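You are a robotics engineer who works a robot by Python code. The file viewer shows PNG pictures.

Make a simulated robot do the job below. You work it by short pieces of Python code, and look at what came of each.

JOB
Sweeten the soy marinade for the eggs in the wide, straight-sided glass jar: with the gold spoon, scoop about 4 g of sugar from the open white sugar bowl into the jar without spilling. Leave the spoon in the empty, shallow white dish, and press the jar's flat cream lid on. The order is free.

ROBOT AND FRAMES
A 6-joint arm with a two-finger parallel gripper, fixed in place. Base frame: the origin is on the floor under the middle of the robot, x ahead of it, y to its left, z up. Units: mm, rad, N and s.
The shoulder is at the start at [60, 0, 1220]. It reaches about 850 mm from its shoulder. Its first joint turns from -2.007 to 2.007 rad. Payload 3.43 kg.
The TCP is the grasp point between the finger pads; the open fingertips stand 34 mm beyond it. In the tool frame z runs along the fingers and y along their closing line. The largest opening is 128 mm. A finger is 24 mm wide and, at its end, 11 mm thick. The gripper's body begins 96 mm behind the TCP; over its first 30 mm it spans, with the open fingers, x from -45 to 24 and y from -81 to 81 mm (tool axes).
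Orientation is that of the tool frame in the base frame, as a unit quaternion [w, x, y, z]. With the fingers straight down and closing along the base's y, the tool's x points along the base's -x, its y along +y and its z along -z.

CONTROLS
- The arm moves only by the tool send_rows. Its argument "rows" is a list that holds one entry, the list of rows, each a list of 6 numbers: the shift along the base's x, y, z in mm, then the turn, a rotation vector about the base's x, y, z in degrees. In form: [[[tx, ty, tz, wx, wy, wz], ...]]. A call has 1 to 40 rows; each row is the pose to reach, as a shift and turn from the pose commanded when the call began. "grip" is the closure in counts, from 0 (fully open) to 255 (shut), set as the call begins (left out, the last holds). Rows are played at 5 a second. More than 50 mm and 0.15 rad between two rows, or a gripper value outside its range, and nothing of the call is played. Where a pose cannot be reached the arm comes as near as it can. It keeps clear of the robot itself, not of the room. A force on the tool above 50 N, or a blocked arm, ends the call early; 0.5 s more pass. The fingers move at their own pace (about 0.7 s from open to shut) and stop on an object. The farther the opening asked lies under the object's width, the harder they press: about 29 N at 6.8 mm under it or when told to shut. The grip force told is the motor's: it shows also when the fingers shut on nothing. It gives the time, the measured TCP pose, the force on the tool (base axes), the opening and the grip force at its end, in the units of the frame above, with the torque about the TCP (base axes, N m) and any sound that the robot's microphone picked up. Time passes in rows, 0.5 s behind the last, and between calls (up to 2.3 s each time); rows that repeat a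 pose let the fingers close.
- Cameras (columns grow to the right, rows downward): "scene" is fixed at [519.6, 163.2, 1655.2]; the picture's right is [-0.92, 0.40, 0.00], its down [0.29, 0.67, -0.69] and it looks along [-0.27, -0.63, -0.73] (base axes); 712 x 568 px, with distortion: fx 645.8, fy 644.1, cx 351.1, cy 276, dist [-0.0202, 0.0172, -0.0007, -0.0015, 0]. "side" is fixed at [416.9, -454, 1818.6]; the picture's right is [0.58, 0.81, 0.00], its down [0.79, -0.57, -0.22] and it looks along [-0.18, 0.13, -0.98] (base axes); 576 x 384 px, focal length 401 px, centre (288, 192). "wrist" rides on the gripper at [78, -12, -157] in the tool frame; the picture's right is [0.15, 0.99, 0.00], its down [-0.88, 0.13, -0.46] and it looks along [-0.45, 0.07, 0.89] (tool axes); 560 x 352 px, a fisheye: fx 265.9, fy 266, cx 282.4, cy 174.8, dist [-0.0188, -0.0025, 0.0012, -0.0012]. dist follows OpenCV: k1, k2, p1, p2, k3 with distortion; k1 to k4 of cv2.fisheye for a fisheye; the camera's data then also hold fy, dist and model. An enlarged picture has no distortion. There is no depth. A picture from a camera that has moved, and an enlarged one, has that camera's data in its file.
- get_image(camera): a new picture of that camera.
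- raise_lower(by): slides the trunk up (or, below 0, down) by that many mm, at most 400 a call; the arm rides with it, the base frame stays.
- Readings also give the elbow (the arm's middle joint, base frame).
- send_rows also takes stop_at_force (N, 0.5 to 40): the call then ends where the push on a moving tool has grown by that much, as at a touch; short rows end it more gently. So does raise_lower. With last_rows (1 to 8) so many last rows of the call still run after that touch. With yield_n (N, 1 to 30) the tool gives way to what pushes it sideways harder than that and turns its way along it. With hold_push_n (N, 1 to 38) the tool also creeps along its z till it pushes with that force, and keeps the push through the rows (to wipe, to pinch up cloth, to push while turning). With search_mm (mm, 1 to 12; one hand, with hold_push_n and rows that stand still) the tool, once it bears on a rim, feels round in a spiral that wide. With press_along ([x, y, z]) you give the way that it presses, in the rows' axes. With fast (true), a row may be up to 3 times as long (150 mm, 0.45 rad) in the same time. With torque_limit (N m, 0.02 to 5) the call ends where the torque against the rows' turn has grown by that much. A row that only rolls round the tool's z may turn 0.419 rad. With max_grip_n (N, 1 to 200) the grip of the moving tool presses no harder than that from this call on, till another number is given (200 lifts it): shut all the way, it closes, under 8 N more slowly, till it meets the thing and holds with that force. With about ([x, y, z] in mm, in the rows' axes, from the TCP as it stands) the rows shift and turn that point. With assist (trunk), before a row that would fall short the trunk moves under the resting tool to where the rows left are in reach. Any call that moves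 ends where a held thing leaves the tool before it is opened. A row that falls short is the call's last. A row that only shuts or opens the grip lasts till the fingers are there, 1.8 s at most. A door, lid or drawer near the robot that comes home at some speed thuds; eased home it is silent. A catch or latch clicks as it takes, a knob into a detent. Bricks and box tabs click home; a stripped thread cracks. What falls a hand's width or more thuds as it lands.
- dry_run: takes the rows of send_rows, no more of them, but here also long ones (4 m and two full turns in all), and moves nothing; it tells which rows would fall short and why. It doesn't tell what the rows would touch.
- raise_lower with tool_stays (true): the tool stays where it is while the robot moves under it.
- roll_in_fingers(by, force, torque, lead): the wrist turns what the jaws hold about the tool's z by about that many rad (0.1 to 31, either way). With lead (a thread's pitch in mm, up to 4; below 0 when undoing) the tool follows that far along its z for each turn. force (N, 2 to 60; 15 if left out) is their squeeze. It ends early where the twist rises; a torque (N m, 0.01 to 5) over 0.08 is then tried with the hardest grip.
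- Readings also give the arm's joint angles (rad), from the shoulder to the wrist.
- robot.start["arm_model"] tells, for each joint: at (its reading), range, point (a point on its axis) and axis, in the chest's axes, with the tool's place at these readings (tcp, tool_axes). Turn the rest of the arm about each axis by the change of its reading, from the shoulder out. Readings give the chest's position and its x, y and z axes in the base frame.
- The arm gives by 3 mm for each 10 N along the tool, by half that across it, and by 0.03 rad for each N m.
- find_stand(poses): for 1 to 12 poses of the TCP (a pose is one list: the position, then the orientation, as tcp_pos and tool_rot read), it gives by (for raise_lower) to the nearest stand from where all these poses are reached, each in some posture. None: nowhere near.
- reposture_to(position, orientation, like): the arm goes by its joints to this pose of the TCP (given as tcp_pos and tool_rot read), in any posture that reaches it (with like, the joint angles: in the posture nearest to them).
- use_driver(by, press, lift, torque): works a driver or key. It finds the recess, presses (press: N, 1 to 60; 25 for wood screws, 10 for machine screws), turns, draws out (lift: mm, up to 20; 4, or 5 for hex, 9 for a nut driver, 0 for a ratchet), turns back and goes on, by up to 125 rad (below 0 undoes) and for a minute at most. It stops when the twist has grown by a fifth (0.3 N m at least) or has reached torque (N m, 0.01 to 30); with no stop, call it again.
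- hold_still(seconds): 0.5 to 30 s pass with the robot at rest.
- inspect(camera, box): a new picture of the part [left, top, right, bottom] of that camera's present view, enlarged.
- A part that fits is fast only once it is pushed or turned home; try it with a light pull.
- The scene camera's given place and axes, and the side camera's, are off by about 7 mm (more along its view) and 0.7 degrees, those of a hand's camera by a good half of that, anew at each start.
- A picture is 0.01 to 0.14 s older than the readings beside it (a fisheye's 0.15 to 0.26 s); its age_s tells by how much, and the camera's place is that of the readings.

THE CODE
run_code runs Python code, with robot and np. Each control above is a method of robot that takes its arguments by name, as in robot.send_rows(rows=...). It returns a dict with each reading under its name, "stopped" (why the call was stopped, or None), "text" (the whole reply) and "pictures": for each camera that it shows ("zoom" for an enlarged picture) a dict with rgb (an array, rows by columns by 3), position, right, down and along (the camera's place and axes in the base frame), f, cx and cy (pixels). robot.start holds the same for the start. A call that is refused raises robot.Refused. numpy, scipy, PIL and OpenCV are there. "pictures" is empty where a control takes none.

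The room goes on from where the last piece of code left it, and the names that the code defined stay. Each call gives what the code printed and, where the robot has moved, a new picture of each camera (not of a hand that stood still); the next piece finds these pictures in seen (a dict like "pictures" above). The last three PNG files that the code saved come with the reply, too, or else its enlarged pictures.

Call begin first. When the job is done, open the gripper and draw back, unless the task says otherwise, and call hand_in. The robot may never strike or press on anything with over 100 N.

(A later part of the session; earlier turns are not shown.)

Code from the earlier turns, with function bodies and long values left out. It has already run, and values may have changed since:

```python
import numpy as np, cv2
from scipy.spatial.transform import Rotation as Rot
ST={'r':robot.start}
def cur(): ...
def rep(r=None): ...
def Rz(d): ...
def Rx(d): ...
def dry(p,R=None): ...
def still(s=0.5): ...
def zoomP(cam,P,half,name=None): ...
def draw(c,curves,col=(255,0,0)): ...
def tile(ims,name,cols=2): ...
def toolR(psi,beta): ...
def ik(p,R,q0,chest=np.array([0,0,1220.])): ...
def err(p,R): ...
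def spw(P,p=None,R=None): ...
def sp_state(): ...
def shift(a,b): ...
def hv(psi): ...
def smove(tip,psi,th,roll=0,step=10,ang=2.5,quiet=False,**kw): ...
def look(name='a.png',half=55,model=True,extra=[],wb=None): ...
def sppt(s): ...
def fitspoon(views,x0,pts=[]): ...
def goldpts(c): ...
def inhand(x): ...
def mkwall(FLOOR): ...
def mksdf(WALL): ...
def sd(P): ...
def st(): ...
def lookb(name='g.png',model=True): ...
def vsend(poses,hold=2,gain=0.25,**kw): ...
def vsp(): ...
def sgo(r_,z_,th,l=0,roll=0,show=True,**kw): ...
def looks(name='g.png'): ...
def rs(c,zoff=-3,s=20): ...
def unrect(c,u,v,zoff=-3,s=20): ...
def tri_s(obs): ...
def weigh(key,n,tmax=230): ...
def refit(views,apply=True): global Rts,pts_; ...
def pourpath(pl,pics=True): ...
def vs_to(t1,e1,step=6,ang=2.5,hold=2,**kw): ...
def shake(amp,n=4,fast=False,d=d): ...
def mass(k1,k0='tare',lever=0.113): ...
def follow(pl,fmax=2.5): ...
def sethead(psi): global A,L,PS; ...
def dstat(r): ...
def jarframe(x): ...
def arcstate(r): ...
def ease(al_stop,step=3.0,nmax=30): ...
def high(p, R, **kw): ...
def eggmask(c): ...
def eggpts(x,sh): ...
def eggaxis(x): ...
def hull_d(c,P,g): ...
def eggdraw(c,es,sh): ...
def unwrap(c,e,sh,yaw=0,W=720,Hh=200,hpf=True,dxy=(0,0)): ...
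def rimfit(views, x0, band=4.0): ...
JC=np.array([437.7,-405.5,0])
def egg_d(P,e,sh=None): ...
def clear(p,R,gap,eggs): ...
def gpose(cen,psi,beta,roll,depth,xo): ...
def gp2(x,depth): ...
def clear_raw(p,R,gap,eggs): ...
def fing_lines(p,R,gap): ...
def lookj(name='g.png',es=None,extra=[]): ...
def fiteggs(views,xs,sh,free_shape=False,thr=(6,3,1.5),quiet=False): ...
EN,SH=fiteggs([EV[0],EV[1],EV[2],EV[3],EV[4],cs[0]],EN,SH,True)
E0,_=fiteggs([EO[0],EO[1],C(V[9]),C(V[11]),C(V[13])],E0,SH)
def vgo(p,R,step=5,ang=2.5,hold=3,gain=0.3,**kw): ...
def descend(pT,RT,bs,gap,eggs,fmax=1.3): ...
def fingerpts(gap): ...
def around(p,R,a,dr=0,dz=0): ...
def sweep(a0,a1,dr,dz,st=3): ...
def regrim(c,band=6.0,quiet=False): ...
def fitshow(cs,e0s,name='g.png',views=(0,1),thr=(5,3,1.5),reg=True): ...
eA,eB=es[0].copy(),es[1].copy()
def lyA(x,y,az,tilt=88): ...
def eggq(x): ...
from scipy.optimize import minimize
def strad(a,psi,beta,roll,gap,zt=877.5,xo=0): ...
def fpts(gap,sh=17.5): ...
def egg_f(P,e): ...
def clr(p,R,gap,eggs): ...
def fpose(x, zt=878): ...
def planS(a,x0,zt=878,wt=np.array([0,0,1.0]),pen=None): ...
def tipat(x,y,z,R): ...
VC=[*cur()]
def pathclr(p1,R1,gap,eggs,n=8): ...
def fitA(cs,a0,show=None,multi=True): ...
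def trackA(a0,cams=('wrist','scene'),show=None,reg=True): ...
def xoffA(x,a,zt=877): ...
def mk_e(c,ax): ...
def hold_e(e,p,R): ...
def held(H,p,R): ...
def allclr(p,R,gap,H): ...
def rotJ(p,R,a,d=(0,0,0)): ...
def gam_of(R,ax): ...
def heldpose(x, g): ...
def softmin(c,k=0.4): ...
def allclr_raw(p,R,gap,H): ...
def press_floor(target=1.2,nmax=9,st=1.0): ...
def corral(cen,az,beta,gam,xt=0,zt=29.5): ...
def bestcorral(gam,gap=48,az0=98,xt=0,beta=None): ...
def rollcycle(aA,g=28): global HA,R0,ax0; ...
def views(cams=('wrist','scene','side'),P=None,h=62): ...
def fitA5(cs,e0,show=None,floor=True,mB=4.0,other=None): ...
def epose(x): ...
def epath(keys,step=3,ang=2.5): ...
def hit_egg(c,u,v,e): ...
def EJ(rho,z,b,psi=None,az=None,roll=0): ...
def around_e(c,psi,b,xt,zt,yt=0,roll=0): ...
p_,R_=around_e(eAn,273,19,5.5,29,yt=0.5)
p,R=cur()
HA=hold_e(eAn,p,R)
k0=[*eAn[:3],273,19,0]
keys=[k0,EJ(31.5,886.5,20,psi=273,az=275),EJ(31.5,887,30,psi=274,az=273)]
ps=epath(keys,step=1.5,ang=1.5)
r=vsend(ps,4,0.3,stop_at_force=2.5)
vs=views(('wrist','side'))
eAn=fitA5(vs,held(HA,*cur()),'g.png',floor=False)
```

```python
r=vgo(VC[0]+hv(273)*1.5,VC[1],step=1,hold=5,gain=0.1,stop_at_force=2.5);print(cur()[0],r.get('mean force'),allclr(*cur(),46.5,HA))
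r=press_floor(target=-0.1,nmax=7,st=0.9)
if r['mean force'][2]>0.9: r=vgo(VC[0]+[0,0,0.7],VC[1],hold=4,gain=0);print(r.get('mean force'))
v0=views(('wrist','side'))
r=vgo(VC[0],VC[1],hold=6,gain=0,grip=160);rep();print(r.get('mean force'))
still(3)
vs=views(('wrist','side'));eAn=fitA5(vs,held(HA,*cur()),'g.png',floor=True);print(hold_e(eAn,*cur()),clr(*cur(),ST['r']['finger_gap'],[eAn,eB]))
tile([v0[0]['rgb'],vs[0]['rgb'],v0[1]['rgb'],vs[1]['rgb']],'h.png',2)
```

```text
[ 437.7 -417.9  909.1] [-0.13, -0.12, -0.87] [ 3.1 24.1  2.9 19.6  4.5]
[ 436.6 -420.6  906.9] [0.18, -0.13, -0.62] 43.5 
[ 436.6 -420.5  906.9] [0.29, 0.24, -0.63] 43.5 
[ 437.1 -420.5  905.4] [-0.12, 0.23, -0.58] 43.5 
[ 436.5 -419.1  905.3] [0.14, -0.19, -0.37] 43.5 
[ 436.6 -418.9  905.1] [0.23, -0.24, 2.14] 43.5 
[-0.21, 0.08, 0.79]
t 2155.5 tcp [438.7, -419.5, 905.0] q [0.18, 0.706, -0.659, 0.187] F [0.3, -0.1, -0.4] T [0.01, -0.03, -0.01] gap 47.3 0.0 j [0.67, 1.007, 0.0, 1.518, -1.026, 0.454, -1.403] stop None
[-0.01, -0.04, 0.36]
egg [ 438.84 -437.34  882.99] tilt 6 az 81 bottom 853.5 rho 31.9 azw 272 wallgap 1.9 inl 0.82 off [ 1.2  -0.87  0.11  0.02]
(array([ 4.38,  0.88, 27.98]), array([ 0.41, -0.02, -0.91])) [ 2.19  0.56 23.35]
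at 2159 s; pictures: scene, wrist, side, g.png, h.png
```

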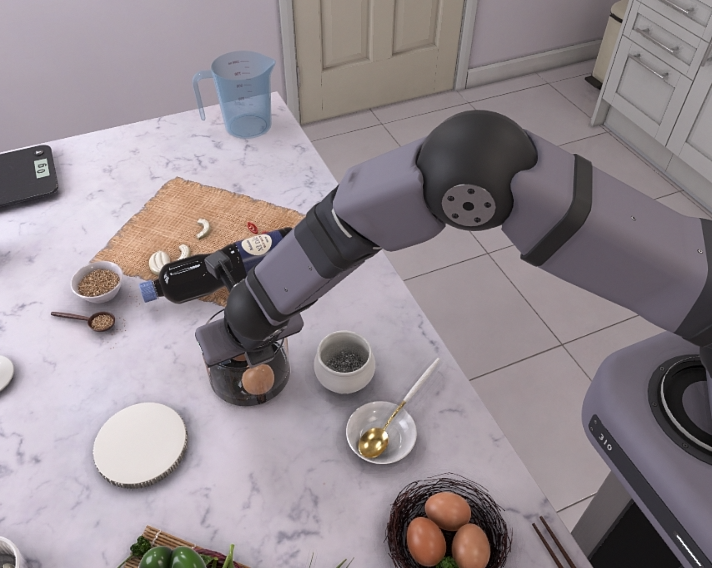

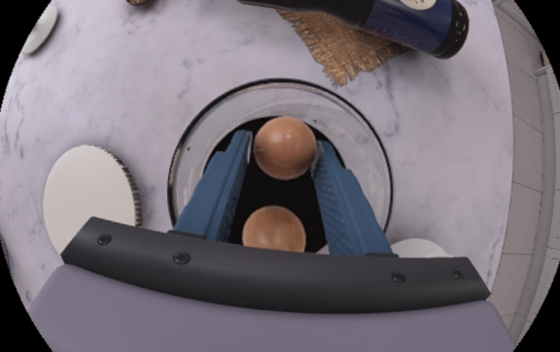

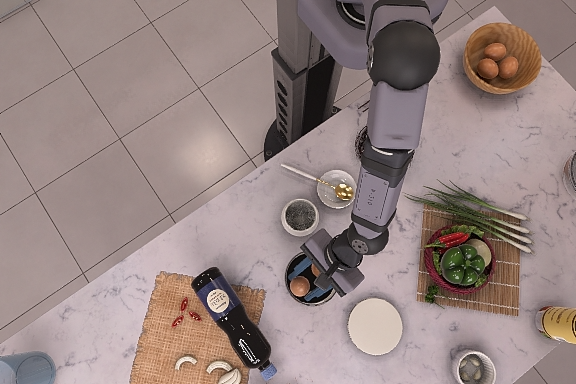

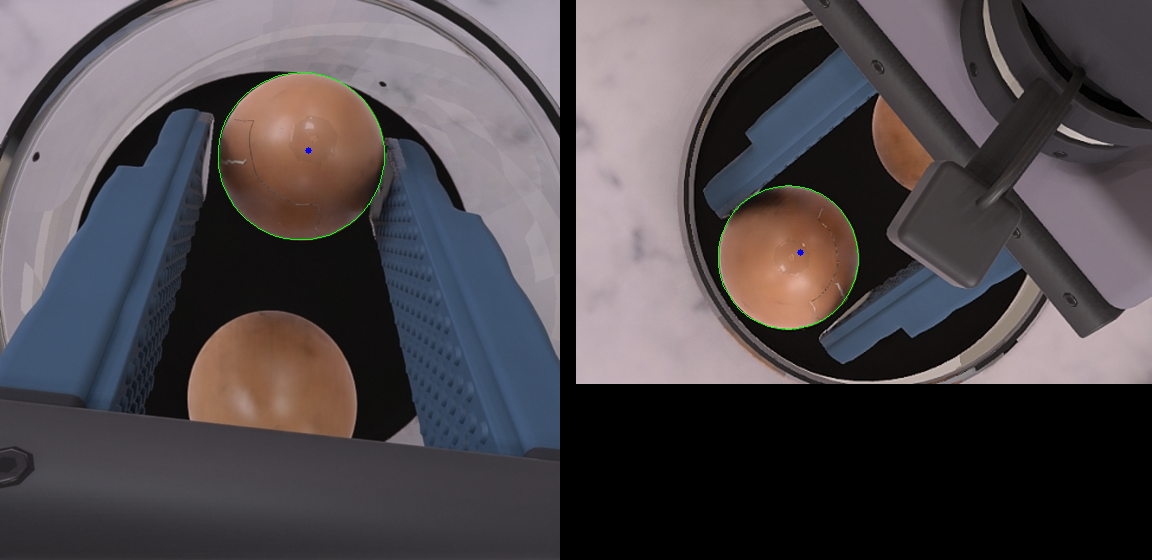

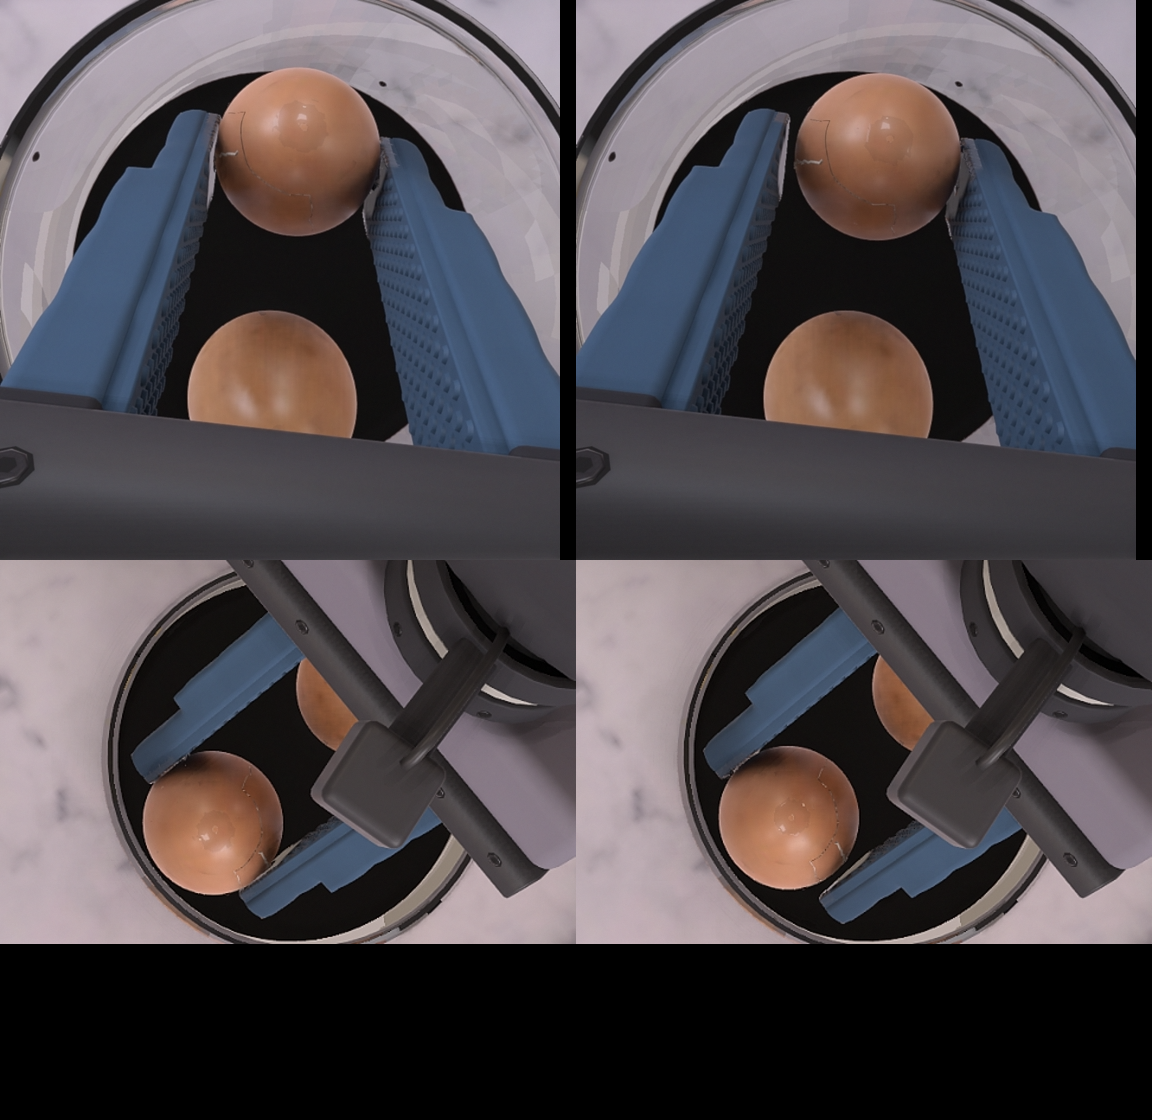

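```python
p,R=cur()
r=vgo(VC[0]+R[:,1]*1.5-R[:,2]*1.5,VC[1],step=0.7,hold=5,gain=0,stop_at_force=2.5);rep();print(r.get('mean force'))
v1=views(('wrist','side'));tile([vs[0]['rgb'],v1[0]['rgb'],vs[1]['rgb'],v1[1]['rgb']],'h.png',2)
eAn=fitA5(v1,eAn,None,floor=True)
```

```text
t 2163.6 tcp [437.0, -418.1, 905.2] q [0.18, 0.706, -0.659, 0.187] F [-0.1, -0.1, -0.5] T [0.0, 0.0, 0.01] gap 47.3 0.1 j [0.67, 1.002, 0.0, 1.525, -1.03, 0.452, -1.4] stop None
[0.02, 0.05, 0.12]
egg [ 438.83 -437.3   883.13] tilt 6 az 86 bottom 853.7 rho 31.8 azw 272 wallgap 1.9 inl 0.79 off [ 1.19 -0.86  0.1   0.02]
at 2164 s; pictures: scene, wrist, side, h.png
```

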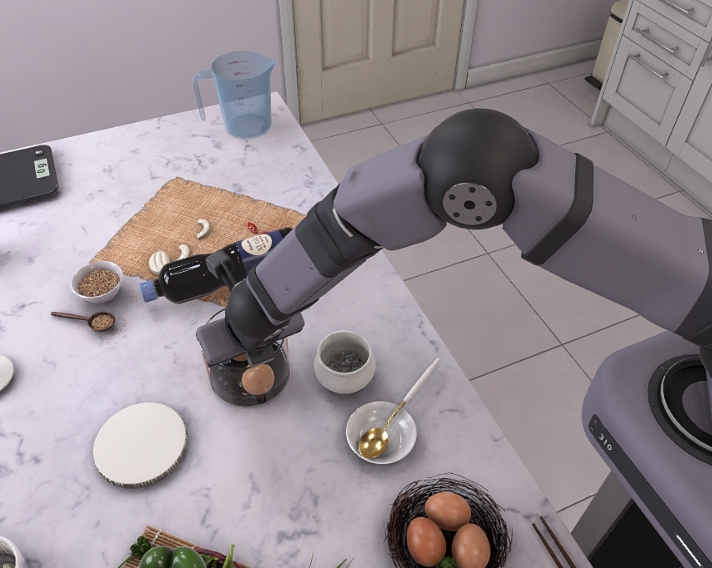

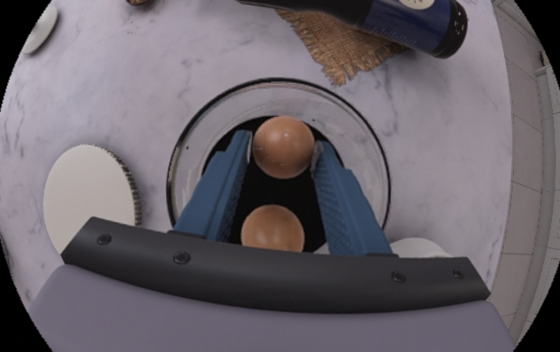

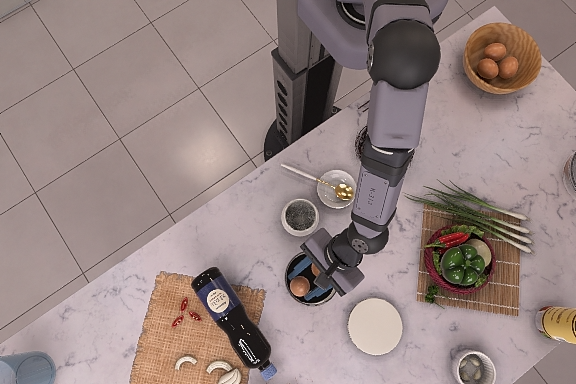

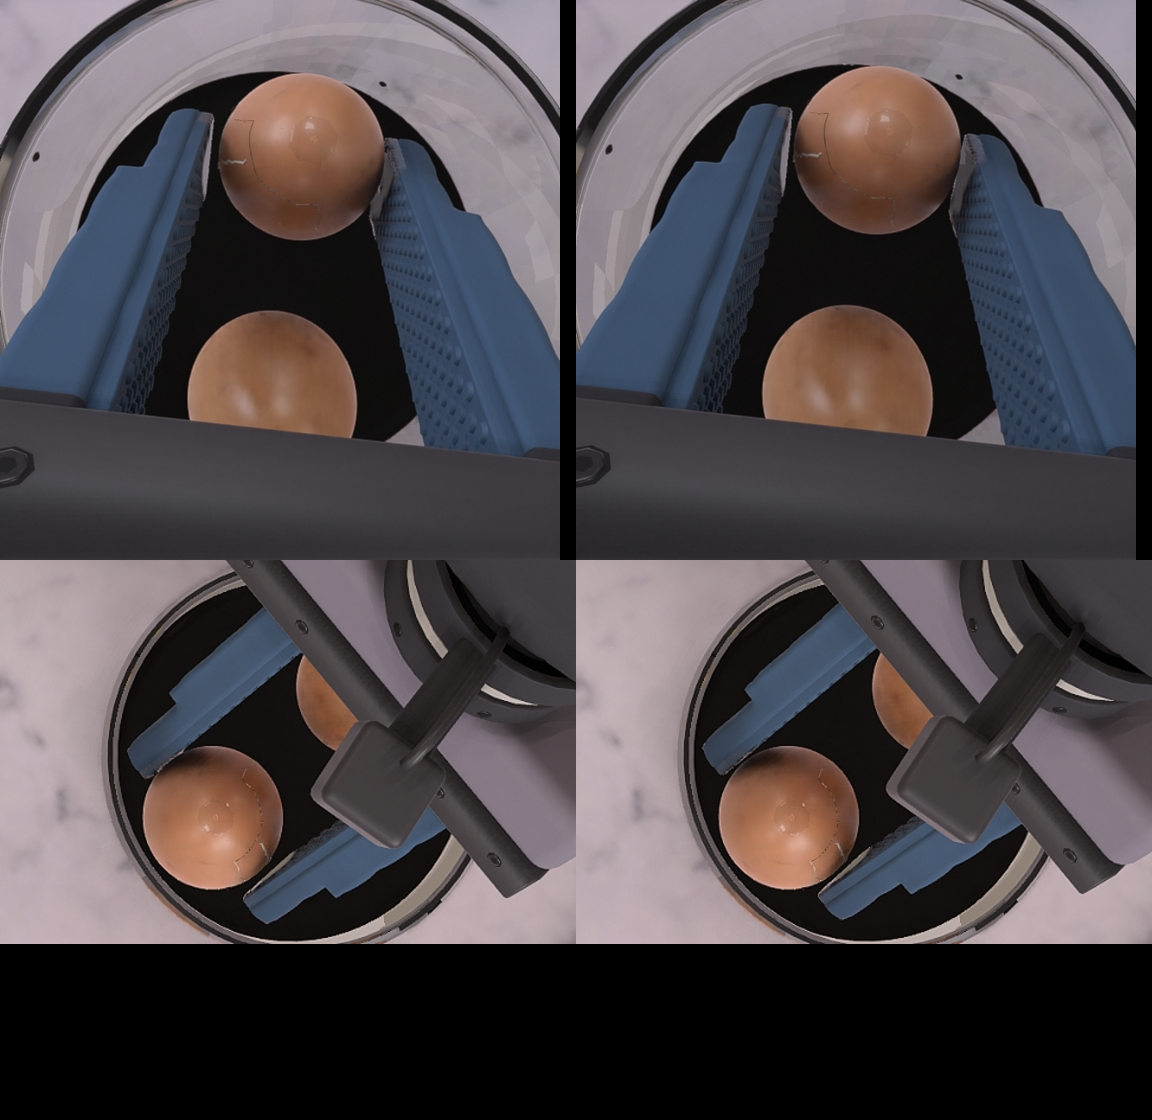

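```python
R_=VC[1].copy();p0=VC[0].copy()
tip0=p0+R_[:,2]*34
ps=[(p0-R_[:,2]*b,R_) for b in np.arange(1.5,16,1.5)]
print(np.min([clr(*q_,47.3,[eAn,eB]) for q_ in ps],0))
r=vsend(ps,2,0.1,stop_at_force=2.5);rep()
# then straighten while rising
p1=VC[0].copy();t1=p1+R_[:,2]*34;t2=np.array([JC[0],JC[1]-8,925.]);t3=np.array([JC[0],JC[1]-2,962.])
def tpath(keys,step=4,ang=2):
    out=[]
    for a,b in zip(keys[:-1],keys[1:]):
        a=np.array(a,float);b=np.array(b,float);n=int(max(1,np.ceil(np.linalg.norm(b[:3]-a[:3])/step),np.ceil(np.linalg.norm(b[3:]-a[3:])/ang)))
        for i in range(1,n+1):
            x=a+(b-a)*i/n;R=toolR(x[3],x[4]);out.append((x[:3]-R[:,2]*34,R))
    return out
ps=tpath([[*t1,274,30],[*t2,274,15],[*t3,274,0]])
c=np.min([clr(*q_,47.3,[eAn,eB]) for q_ in ps],0);print(len(ps),c)
assert c[0]>3 and c[1]>1.5
r=vsend(ps,2,0.3,stop_at_force=2.5);rep()
vs=views(('wrist','scene'));tile([c['rgb'] for c in vs],'g.png',2)
```

```text
[ 2.09  0.37 24.04]
t 2169.2 tcp [435.3, -411.3, 918.6] q [0.18, 0.706, -0.659, 0.187] F [0.1, 0.4, -0.2] T [0.0, 0.02, -0.02] gap 47.3 0.1 j [0.66, 0.956, 0.0, 1.569, -1.023, 0.459, -1.396] stop None
20 [ 7.76  3.45 25.05]
t 2174.0 tcp [436.8, -407.5, 994.5] q [-0.002, 0.73, -0.683, 0.002] F [0.1, 0.0, -0.2] T [0.03, 0.0, -0.03] gap 47.3 0.0 j [0.827, 0.995, 0.0, 1.045, 0.005, 1.098, -2.468] stop None
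at 2175 s; pictures: scene, wrist, side, g.png
```

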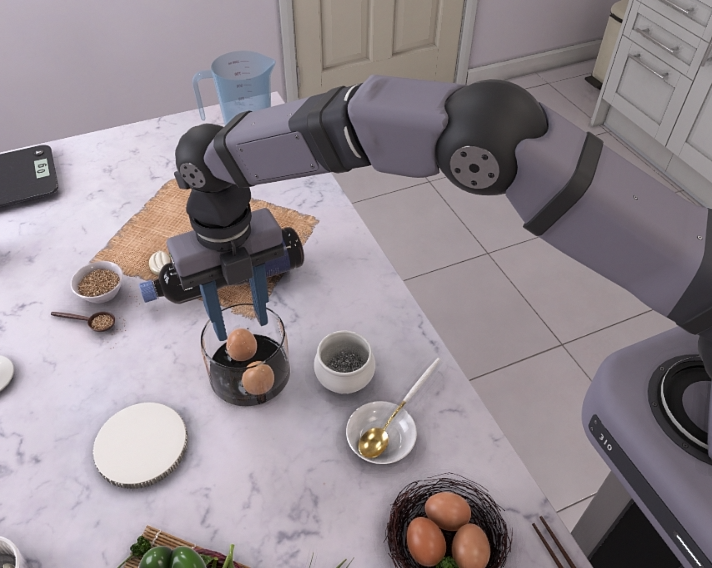

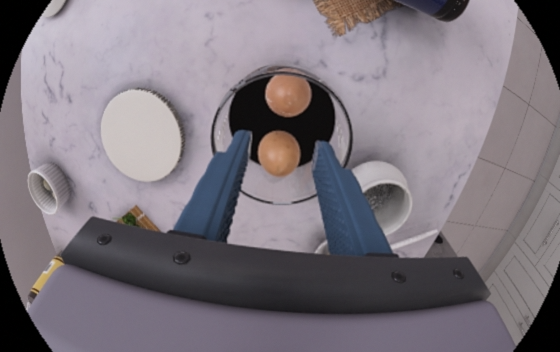

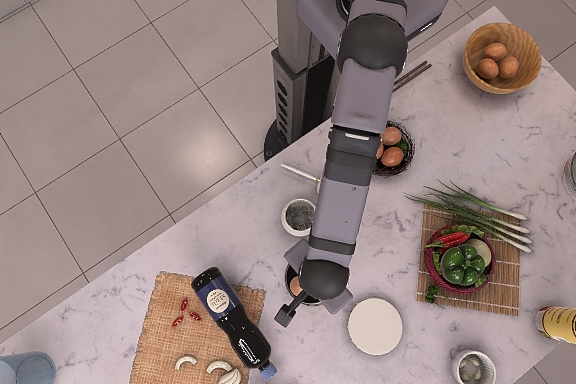

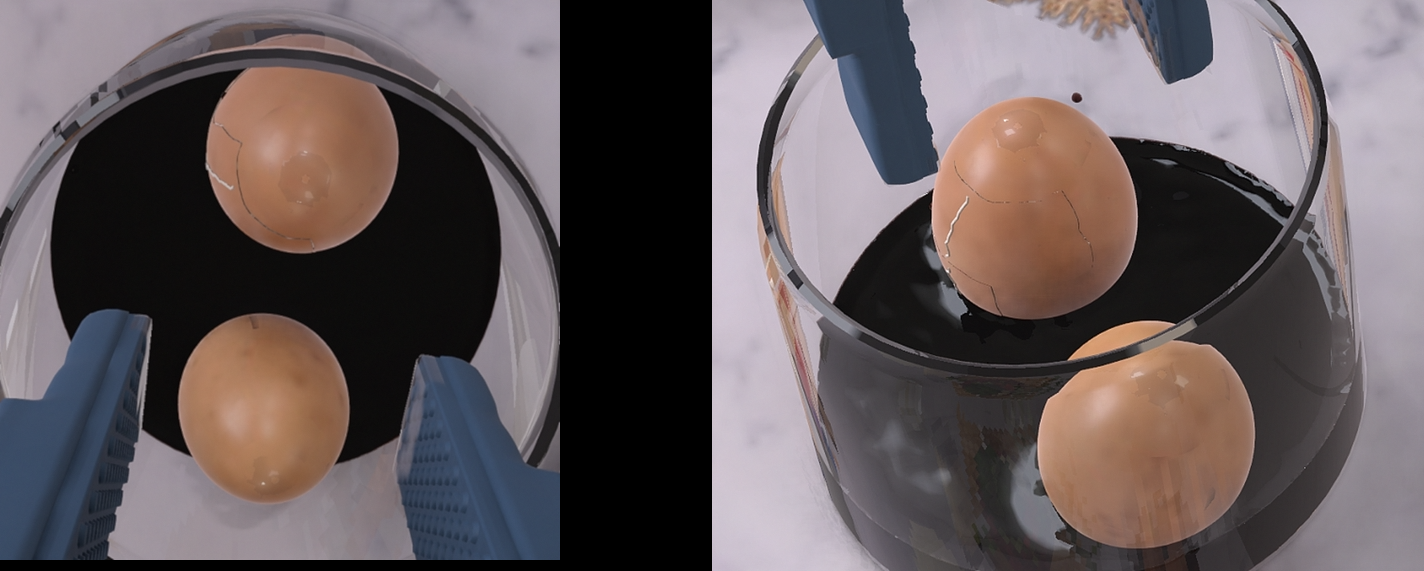

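```python
high(np.array([436,-408,1022.]),toolR(274,0)) if cur()[0][2]>1010 else vgo(cur()[0]+[0,0,25],VC[1],step=5,hold=1)
high(np.array([436,-400,1022.]),toolR(110,0));rep()
vs=[regrim(zoomP('wrist',JC+[0,10,895],55)),zoomP('scene',JC+[0,0,895],62)]
eA=eAn.copy()
eB2=fitA5(vs,eB,'g.png',other=eA);eA2=fitA5(vs,eA,None,other=eB)
tile([unwrap(vs[0],eB2,SH),unwrap(vs[1],eB2,SH),unwrap(vs[0],eA2,SH),unwrap(vs[1],eA2,SH)],'h.png',2)
```

```text
t 2185.4 tcp [437.2, -399.2, 1023.6] q [0.002, 0.571, 0.821, 0.001] F [-0.1, 0.3, 0.8] T [0.04, 0.03, -0.03] gap 47.3 0.0 j [0.813, 0.93, 0.0, 1.072, 0.0, 1.136, 0.403] stop None
wrist rim offset [ 1.02 -1.21  0.74] 39 0.012757091749623584
egg [ 433.26 -370.93  882.45] tilt 22 az 124 bottom 853.7 rho 34.9 azw 97 wallgap -1.2 inl 0.59 off [0.09 0.52 0.07 0.05]
egg [ 437.92 -437.37  883.75] tilt 6 az 104 bottom 854.3 rho 31.9 azw 270 wallgap 1.9 inl 0.89 off [ 0.32 -1.06 -0.03 -0.05]
at 2185 s; pictures: scene, wrist, side, g.png, h.png
```

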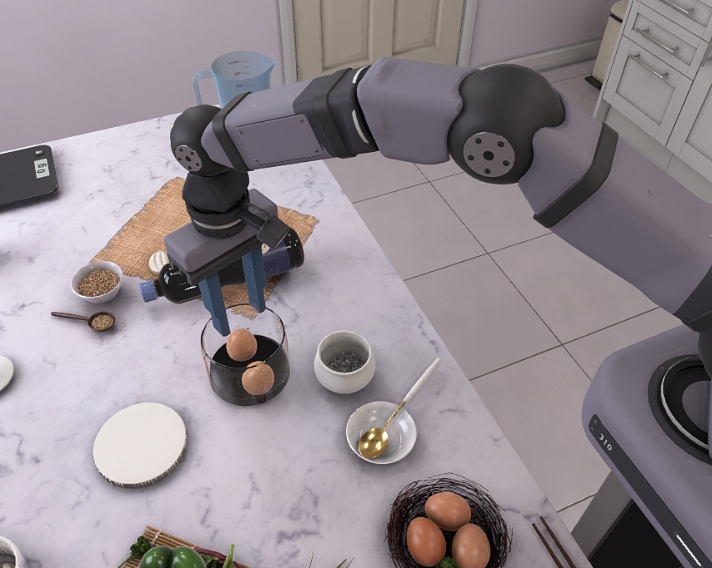

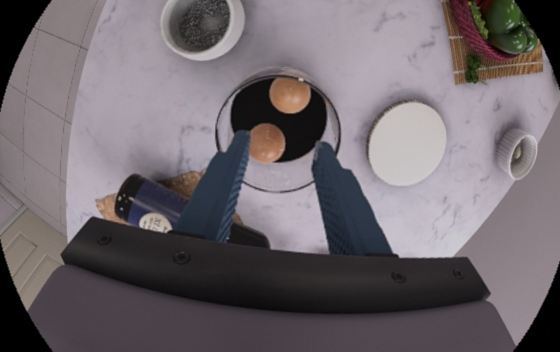

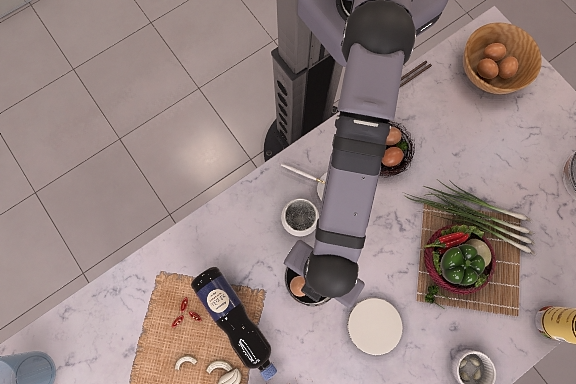

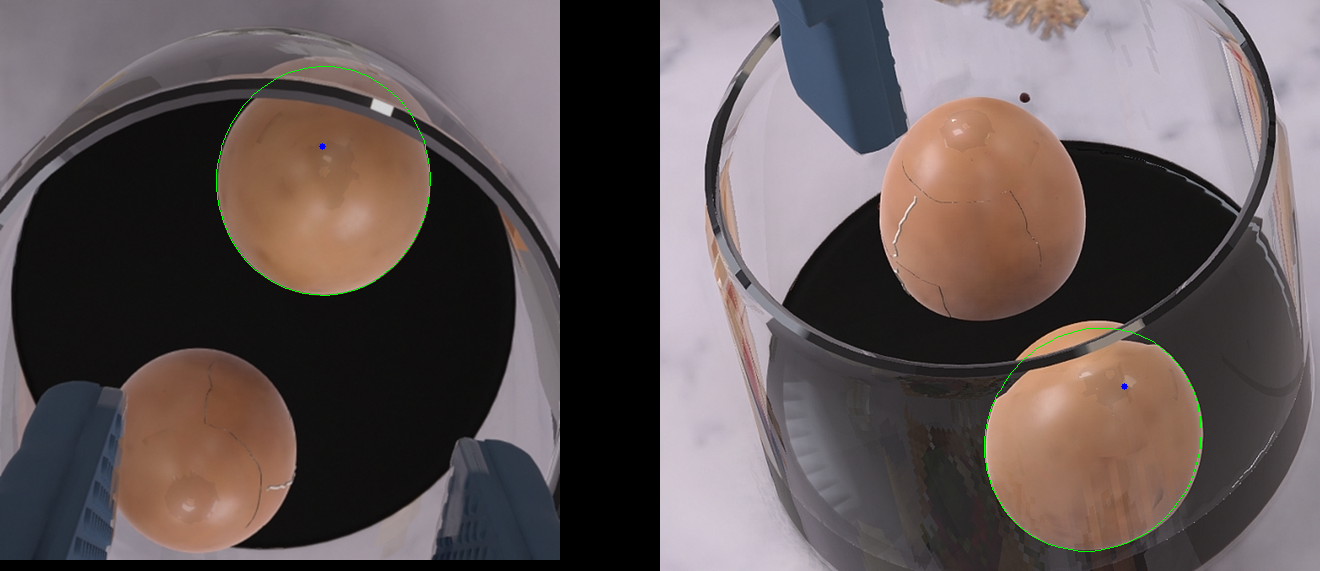

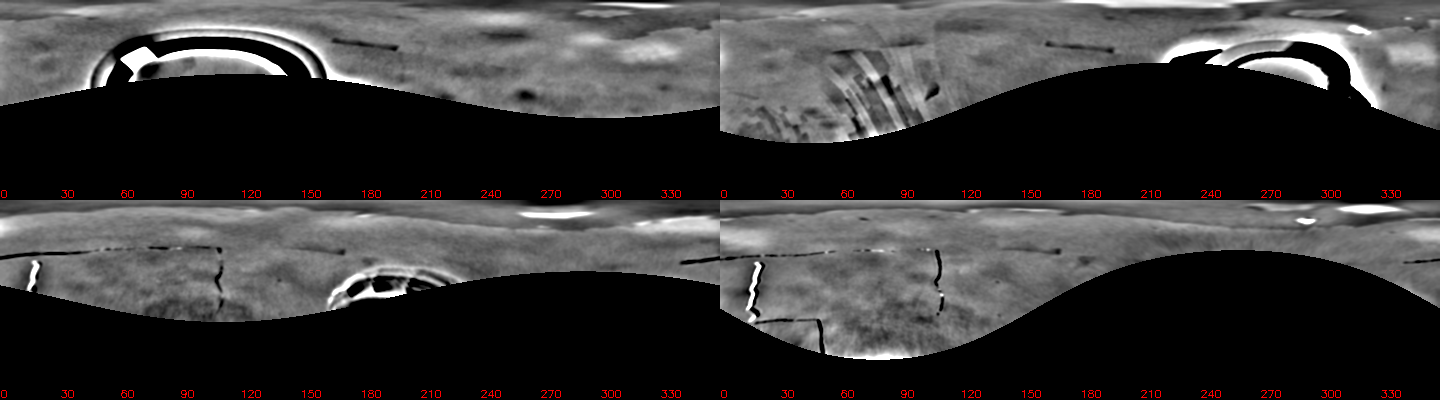

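```python
eA=np.r_[438.2,-437.4,883.7,0,0];eBc=np.r_[433.0,-371.7,882.8,eB[3:]]
print('A pole',hit_egg(vs[0],187,503,eA)[1:],hit_egg(vs[1],298,126,eA)[1:])
print('B pole',hit_egg(vs[0],327,160,eBc)[1:])
axB=np.array([np.sin(np.radians(16))*np.cos(np.radians(121)),np.sin(np.radians(16))*np.sin(np.radians(121)),np.cos(np.radians(16))])
eB=mk_e(eBc[:3],axB)
Rfix=Rot.from_rotvec([-eB[3],-eB[4],0]).as_matrix()
for b in (6,8,10,12):
  for roll in (0,-3,3):
    p_,R_=around_e(eB[:3]-axB*1.5,98,b,6,28.5,roll=roll);H=hold_e(eB,p_,R_);c1=clr(p_,R_,49,[eB,eA])
    out=[]
    for xy in ((440,-380),(444,-383),(448,-385)):
        Rf=Rz(2)@Rfix@R_;pf=np.array([*xy,883.7])-Rf@H[0];out.append(np.round(clr(pf,Rf,48,[eA]),1))
    print(b,roll,c1,out)
dry(pf,Rf)
```

```text
A pole (np.float64(2.452688278826917), np.float64(159.00143958089342)) (np.float64(2.151907818552218), np.float64(-12.939088377623222))
B pole (np.float64(17.64814373987675), np.float64(116.10626121382884))
6 0 [ 0.93  2.05 28.95] [array([-3.1, 13.5]), array([-7.6,  9.4]), array([-11.9,   6.4])]
6 -3 [-0.34  2.13 29.1 ] [array([ 0.8, 14. ]), array([-3.7,  9.7]), array([-8.1,  6.5])]
6 3 [-0.67  1.94 28.79] [array([-7.2, 13.1]), array([-11.7,   9.1]), array([-16. ,   6.2])]
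8 0 [ 1.77  2.05 28.69] [array([-4.2, 12.7]), array([-8.8,  8.5]), array([-13.2,   5.5])]
8 -3 [ 0.44  2.13 28.92] [array([-0.3, 13.2]), array([-4.9,  8.9]), array([-9.3,  5.7])]
8 3 [ 0.1   1.95 28.46] [array([-8.4, 12.3]), array([-12.9,   8.2]), array([-17.3,   5.4])]
10 0 [ 2.22  2.05 28.28] [array([-5.6, 11.7]), array([-10.2,   7.7]), array([-14.6,   4.6])]
10 -3 [ 1.2   2.13 28.57] [array([-1.6, 12.3]), array([-6.3,  8.1]), array([-10.7,   4.9])]
10 3 [ 0.86  1.95 28.  ] [array([-9.7, 11.2]), array([-14.4,   7.3]), array([-18.7,   4.4])]
12 0 [ 2.11  2.05 27.81] [array([-7.1, 10.7]), array([-11.8,   6.7]), array([-16.2,   3.8])]
12 -3 [ 1.94  2.13 28.19] [array([-3.1, 11.3]), array([-7.9,  7.1]), array([-12.3,   4. ])]
12 3 [ 1.6   1.96 27.45] [array([-11.3,  10.2]), array([-16. ,   6.3]), array([-20.4,   3.6])]
would fall short: row 3, 4, 5, 6 (row 3: the arm is stretched; short by 13.0 mm and 0.052 rad; no clear posture reaches the last pose from here; it does with the tool turned by [-0.314, -0.401, -0.105] rad about the base axes; with assist the robot looks for a place from which the rows are in reach)
at 2185 s; pictures: scene, wrist, side
```

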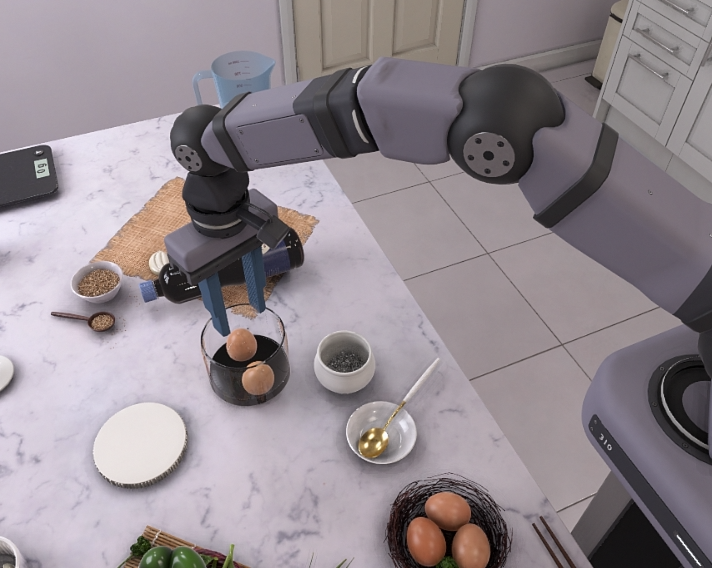

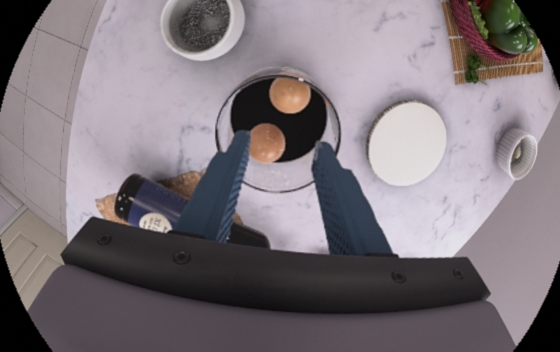

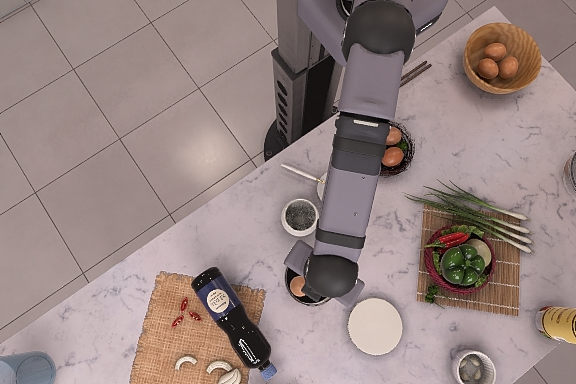

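```python
def plan_B(x,frac=0.8):
    p_,R_=around_e(eB[:3]-axB*1.5,x[0],x[1],6.5,29,roll=x[2]);H=hold_e(eB,p_,R_)
    Rf=Rz(x[5])@Rot.from_rotvec(-frac*np.array([eB[3],eB[4],0])).as_matrix()@R_;pf=np.array([x[3],x[4],883.7])-Rf@H[0]
    return p_,R_,pf,Rf,H
def fB(x):
    p_,R_,pf,Rf,H=plan_B(x);c1=clr(p_,R_,48.5,[eA]);c2=clr(pf,Rf,48.5,[eA])
    return -softmin([c1[0]+0.5,c2[0],c2[1]-4])+0.04*np.linalg.norm(x[3:5]-E0[1][:2])+0.005*x[5]**2+0.02*np.degrees(np.arccos(-Rf[2,2]))
x0=np.array([98,8,-2,434,-379,0.]);s=minimize(fB,x0,method='Nelder-Mead',options=dict(initial_simplex=[x0]+[x0+np.eye(6)[i]*3 for i in range(6)],maxfev=1500));xB=s.x
pB,RB,pf,Rf,HB=plan_B(xB);print(xB,clr(pB,RB,48.5,[eB,eA]),clr(pf,Rf,48.5,[eA]),np.degrees(np.arccos(-Rf[2,2])),np.linalg.norm(xB[3:5]-E0[1][:2]))
dry(pB,RB);dry(pf,Rf);print(ik(pf,Rf,np.array(ST['r']['joint angles'])))
```

```text
[  97.64    9.25    0.    433.1  -385.23   -2.63] [ 3.    1.8  28.06] [ 4.72 15.89] 21.597995008179982 34.6128140953392
every row is in reach
would fall short: row 4, 5 (row 4: the arm is stretched; short by 22.0 mm and 0.087 rad; no clear posture reaches the last pose from here; it does with the tool turned by [-0.349, -0.384, -0.105] rad about the base axes; with assist the robot looks for a place from which the rows are in reach)
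(array([0.88, 1.57, 0.  , 0.23, 0.14, 1.6 , 0.6 ]), np.float64(13.923794370379905))
at 2185 s; pictures: scene, wrist, side
```

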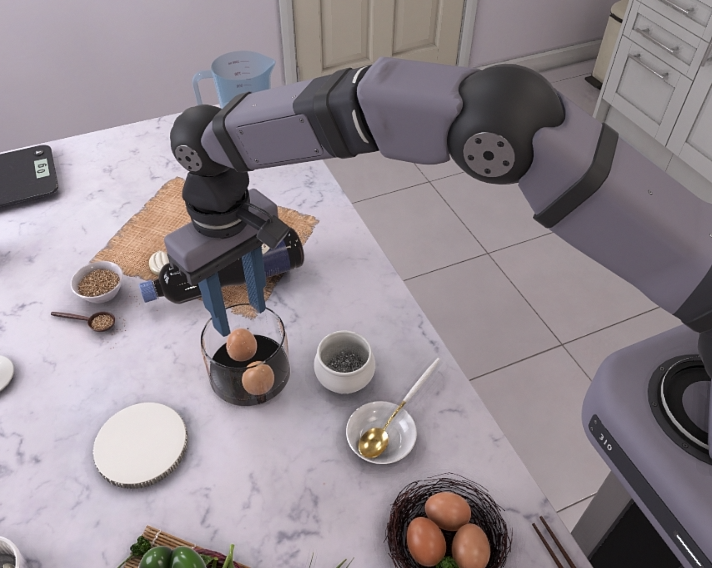

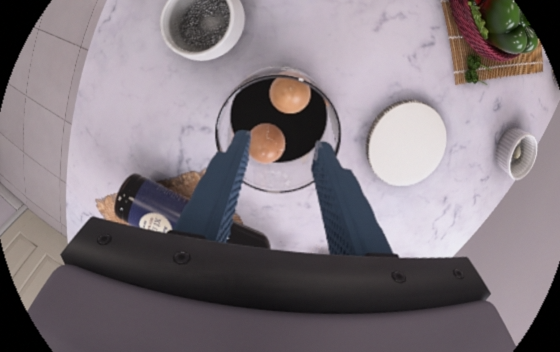

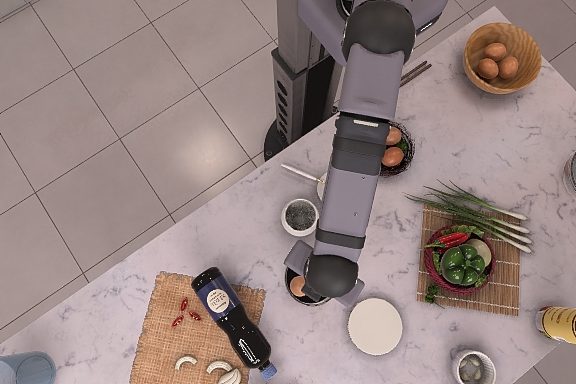

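```python
q0=np.array(ST['r']['joint angles'])
for b,roll,frac,xy in ((7,0,0.65,(433,-375)),(7,-1.5,0.7,(433,-375)),(6,-1,0.7,(433,-375)),(6,0,0.75,(432,-375)),(5,0,0.8,(432,-375)),(4,0,0.8,(432,-376))):
    x=np.array([98,b,roll,*xy,0]);pB,RB,pf,Rf,HB=plan_B(x,frac);q,res=ik(pf,Rf,q0)
    print(b,roll,frac,clr(pB,RB,48,[eB]),clr(pf,Rf,47.5,[eA]),'j3 %.2f res %.1f'%(q[3],res),'resid lean %.1f'%np.degrees(np.arccos((Rf@HB[1])[2])))
# alternative: set it down further round the wall
for a in (20,35):
    x=np.array([98,8,0,433,-375,0]);pB,RB,pf,Rf,HB=plan_B(x,0.9);pf,Rf=rotJ(pf,Rf,a);q,res=ik(pf,Rf,q0);print(a,clr(pf,Rf,47.5,[eA]),q[3],res)
for a in (-15,-30):
    x=np.array([98,8,0,433,-375,0]);pB,RB,pf,Rf,HB=plan_B(x,0.9);pf,Rf=rotJ(pf,Rf,a);q,res=ik(pf,Rf,q0);print(a,clr(pf,Rf,47.5,[eA]),q[3],res)
```

```text
7 0 0.65 [2.09 1.55] [ 5.02 23.19] j3 0.23 res 4.0 resid lean 5.6
7 -1.5 0.7 [1.59 1.6 ] [ 4.85 23.16] j3 0.23 res 3.9 resid lean 4.8
6 -1 0.7 [1.44 1.58] [ 4.93 23.44] j3 0.23 res 2.9 resid lean 4.8
6 0 0.75 [1.67 1.55] [ 4.21 23.51] j3 0.23 res 5.0 resid lean 4.0
5 0 0.8 [1.24 1.55] [ 4.22 23.59] j3 0.23 res 4.9 resid lean 3.2
4 0 0.8 [0.8  1.55] [ 4.86 23.15] j3 0.23 res 3.7 resid lean 3.2
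20 [ 4.89 14.89] 0.23218535953285466 12.859887951482365
35 [4.89 9.67] 0.23217402419844407 11.410252659372139
-15 [ 4.89 21.57] 0.2322240229124803 9.843315301059192
-30 [ 4.89 16.29] 0.23224091380146744 5.4209582062294395
at 2185 s; pictures: none, as the robot has not moved
```

```python
for b,roll,frac,xy,yw in ((7,-1,0.5,(434,-373.5),0),(7,-1,0.55,(435,-373.5),-4),(6,-1,0.6,(436,-373.5),-5),(6.5,-1,0.6,(438,-373.5),-8)):
    x=np.array([98,b,roll,*xy,yw]);pB,RB,pf,Rf,HB=plan_B(x,frac);q,res=ik(pf,Rf,q0)
    print(b,roll,frac,clr(pB,RB,48,[eB]),clr(pf,Rf,47.5,[eA]),'j3 %.2f res %.1f'%(q[3],res),'resid lean %.1f'%np.degrees(np.arccos((Rf@HB[1])[2])));dry(pf,Rf)
x=np.array([98,7.5,-0.5,436,-373.5,-5]);pB,RB,pf,Rf,HB=plan_B(x,0.55)
# way in
pe=pB-RB[:,2]*45;print(clr(pe,RB,49,[eB,eA]),(pe+RB[:,2]*34))
pin=tipat(JC[0]-2,JC[1]+12,958,RB)
print(np.min([clr(pin+(pe-pin)*t,RB,49,[eB,eA]) for t in np.linspace(0,1,8)],0),np.min([clr(pB-RB[:,2]*b,RB,49,[eB,eA]) for b in np.linspace(0,45,12)],0))
high(tipat(JC[0]-2,JC[1]+12,990,RB),RB,grip=150);VC=[*cur()]
r=vgo(pin,RB,step=5,hold=1,stop_at_force=3,grip=157)
r=vgo(pe,RB,step=4,hold=3,stop_at_force=2.5);rep()
descend(pB,RB,[30,18],49,[eA,eB])
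c=zoomP('wrist',eB[:3],50);c1=zoomP('scene',eB[:3],50);tile([draw(dict(c,rgb=eggdraw(c,[eB],SH)),fing_lines(*cur(),49)),c1['rgb']],'g.png',2)
```

```text
7 -1 0.5 [1.86 1.58] [ 3.91 24.72] j3 0.45 res 0.0 resid lean 8.0
every row is in reach
7 -1 0.55 [1.86 1.58] [ 4.06 26.09] j3 0.38 res 0.0 resid lean 7.2
every row is in reach
6 -1 0.6 [1.44 1.58] [ 4.4  26.17] j3 0.39 res 0.0 resid lean 6.4
every row is in reach
6.5 -1 0.6 [1.65 1.58] [ 4.34 26.64] j3 0.33 res 0.0 resid lean 6.4
every row is in reach
[ 7.03 18.46 33.86] [ 434.49 -383.65  920.17]
[ 7.03 18.46 33.86] [ 1.96  2.07 28.33]
t 2191.0 tcp [434.1, -387.9, 954.6] q [-0.044, 0.654, 0.754, 0.044] F [0.3, -0.6, -0.2] T [0.01, -0.02, 0.02] gap 48.4 0.1 j [0.84, 1.114, 0.0, 0.962, 0.084, 1.166, 0.555] stop None
30 err [-1.    0.38 -1.03] [6.5, 28.5, 9.2, 83.9, 904.4] [0.09, -0.09, -0.17] 
18 err [-0.09 -0.57  0.29] [1.6, 28.3, 4.3, 69.8, 891.0] [-0.13, -0.21, 0.38]
at 2195 s; pictures: scene, wrist, side, g.png
```

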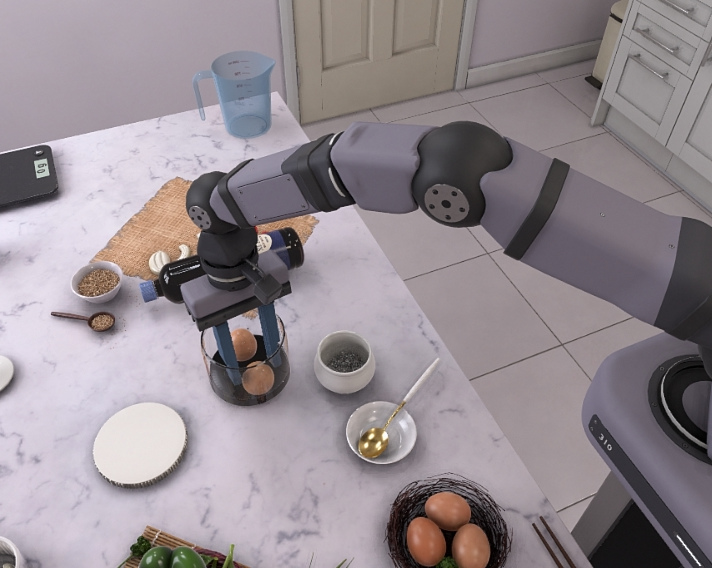

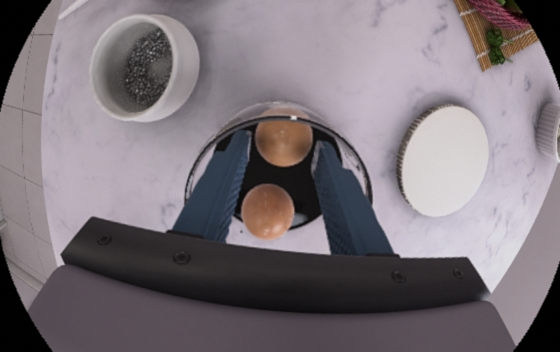

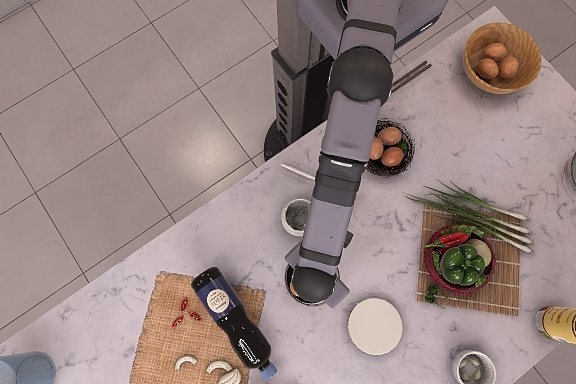

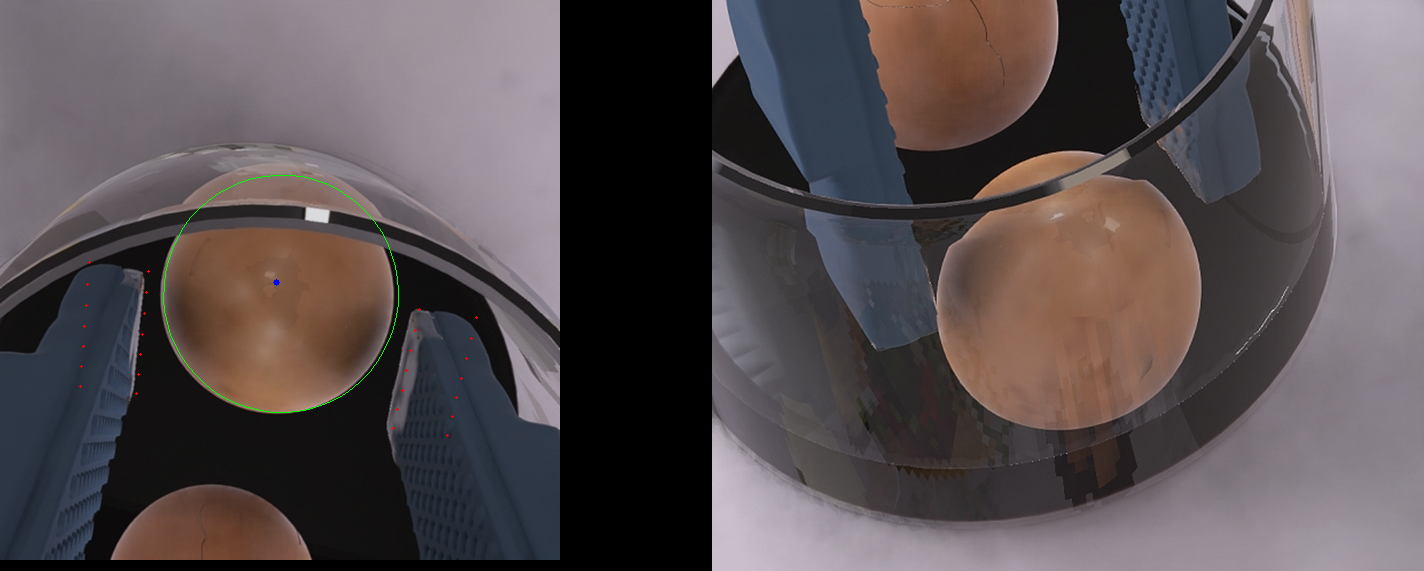

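```python
ok=descend(pB,RB,[11,5,0],48.4,[eA,eB])
if ok:
    r=vgo(VC[0],VC[1],hold=8,gain=0,grip=255,max_grip_n=4);rep();print(r.get('mean force'))
c=zoomP('wrist',eB[:3],50);c1=zoomP('scene',eB[:3],50);tile([draw(dict(c,rgb=eggdraw(c,[eB],SH)),fing_lines(*cur(),44.5)),c1['rgb']],'g.png',2)
print(hold_e(eB,*cur()))
```

```text
11 err [-0.42  0.16  0.32] [2.2, 27.6, 1.9, 62.8, 884.0] [-0.1, 0.27, -0.17] 
5 err [ 0.3  -0.41 -1.26] [1.0, 28.5, 1.7, 58.5, 879.7] [0.1, 0.1, 0.06] 
0 err [ 0.09  0.12 -0.63] [1.1, 28.1, 1.7, 54.2, 874.6] [-0.37, 0.28, -0.07] 
t 2205.7 tcp [434.6, -382.2, 910.0] q [-0.048, 0.655, 0.753, 0.043] F [0.3, 0.6, -0.1] T [0.0, -0.01, 0.02] gap 44.1 3.9 j [0.831, 1.196, 0.0, 0.958, 0.084, 1.094, 0.559] stop None
[0.02, 0.02, -0.03]
(array([ 7.03, -0.18, 28.34]), array([ 0.38, -0.11, -0.92]))
at 2206 s; pictures: scene, wrist, side, g.png
```

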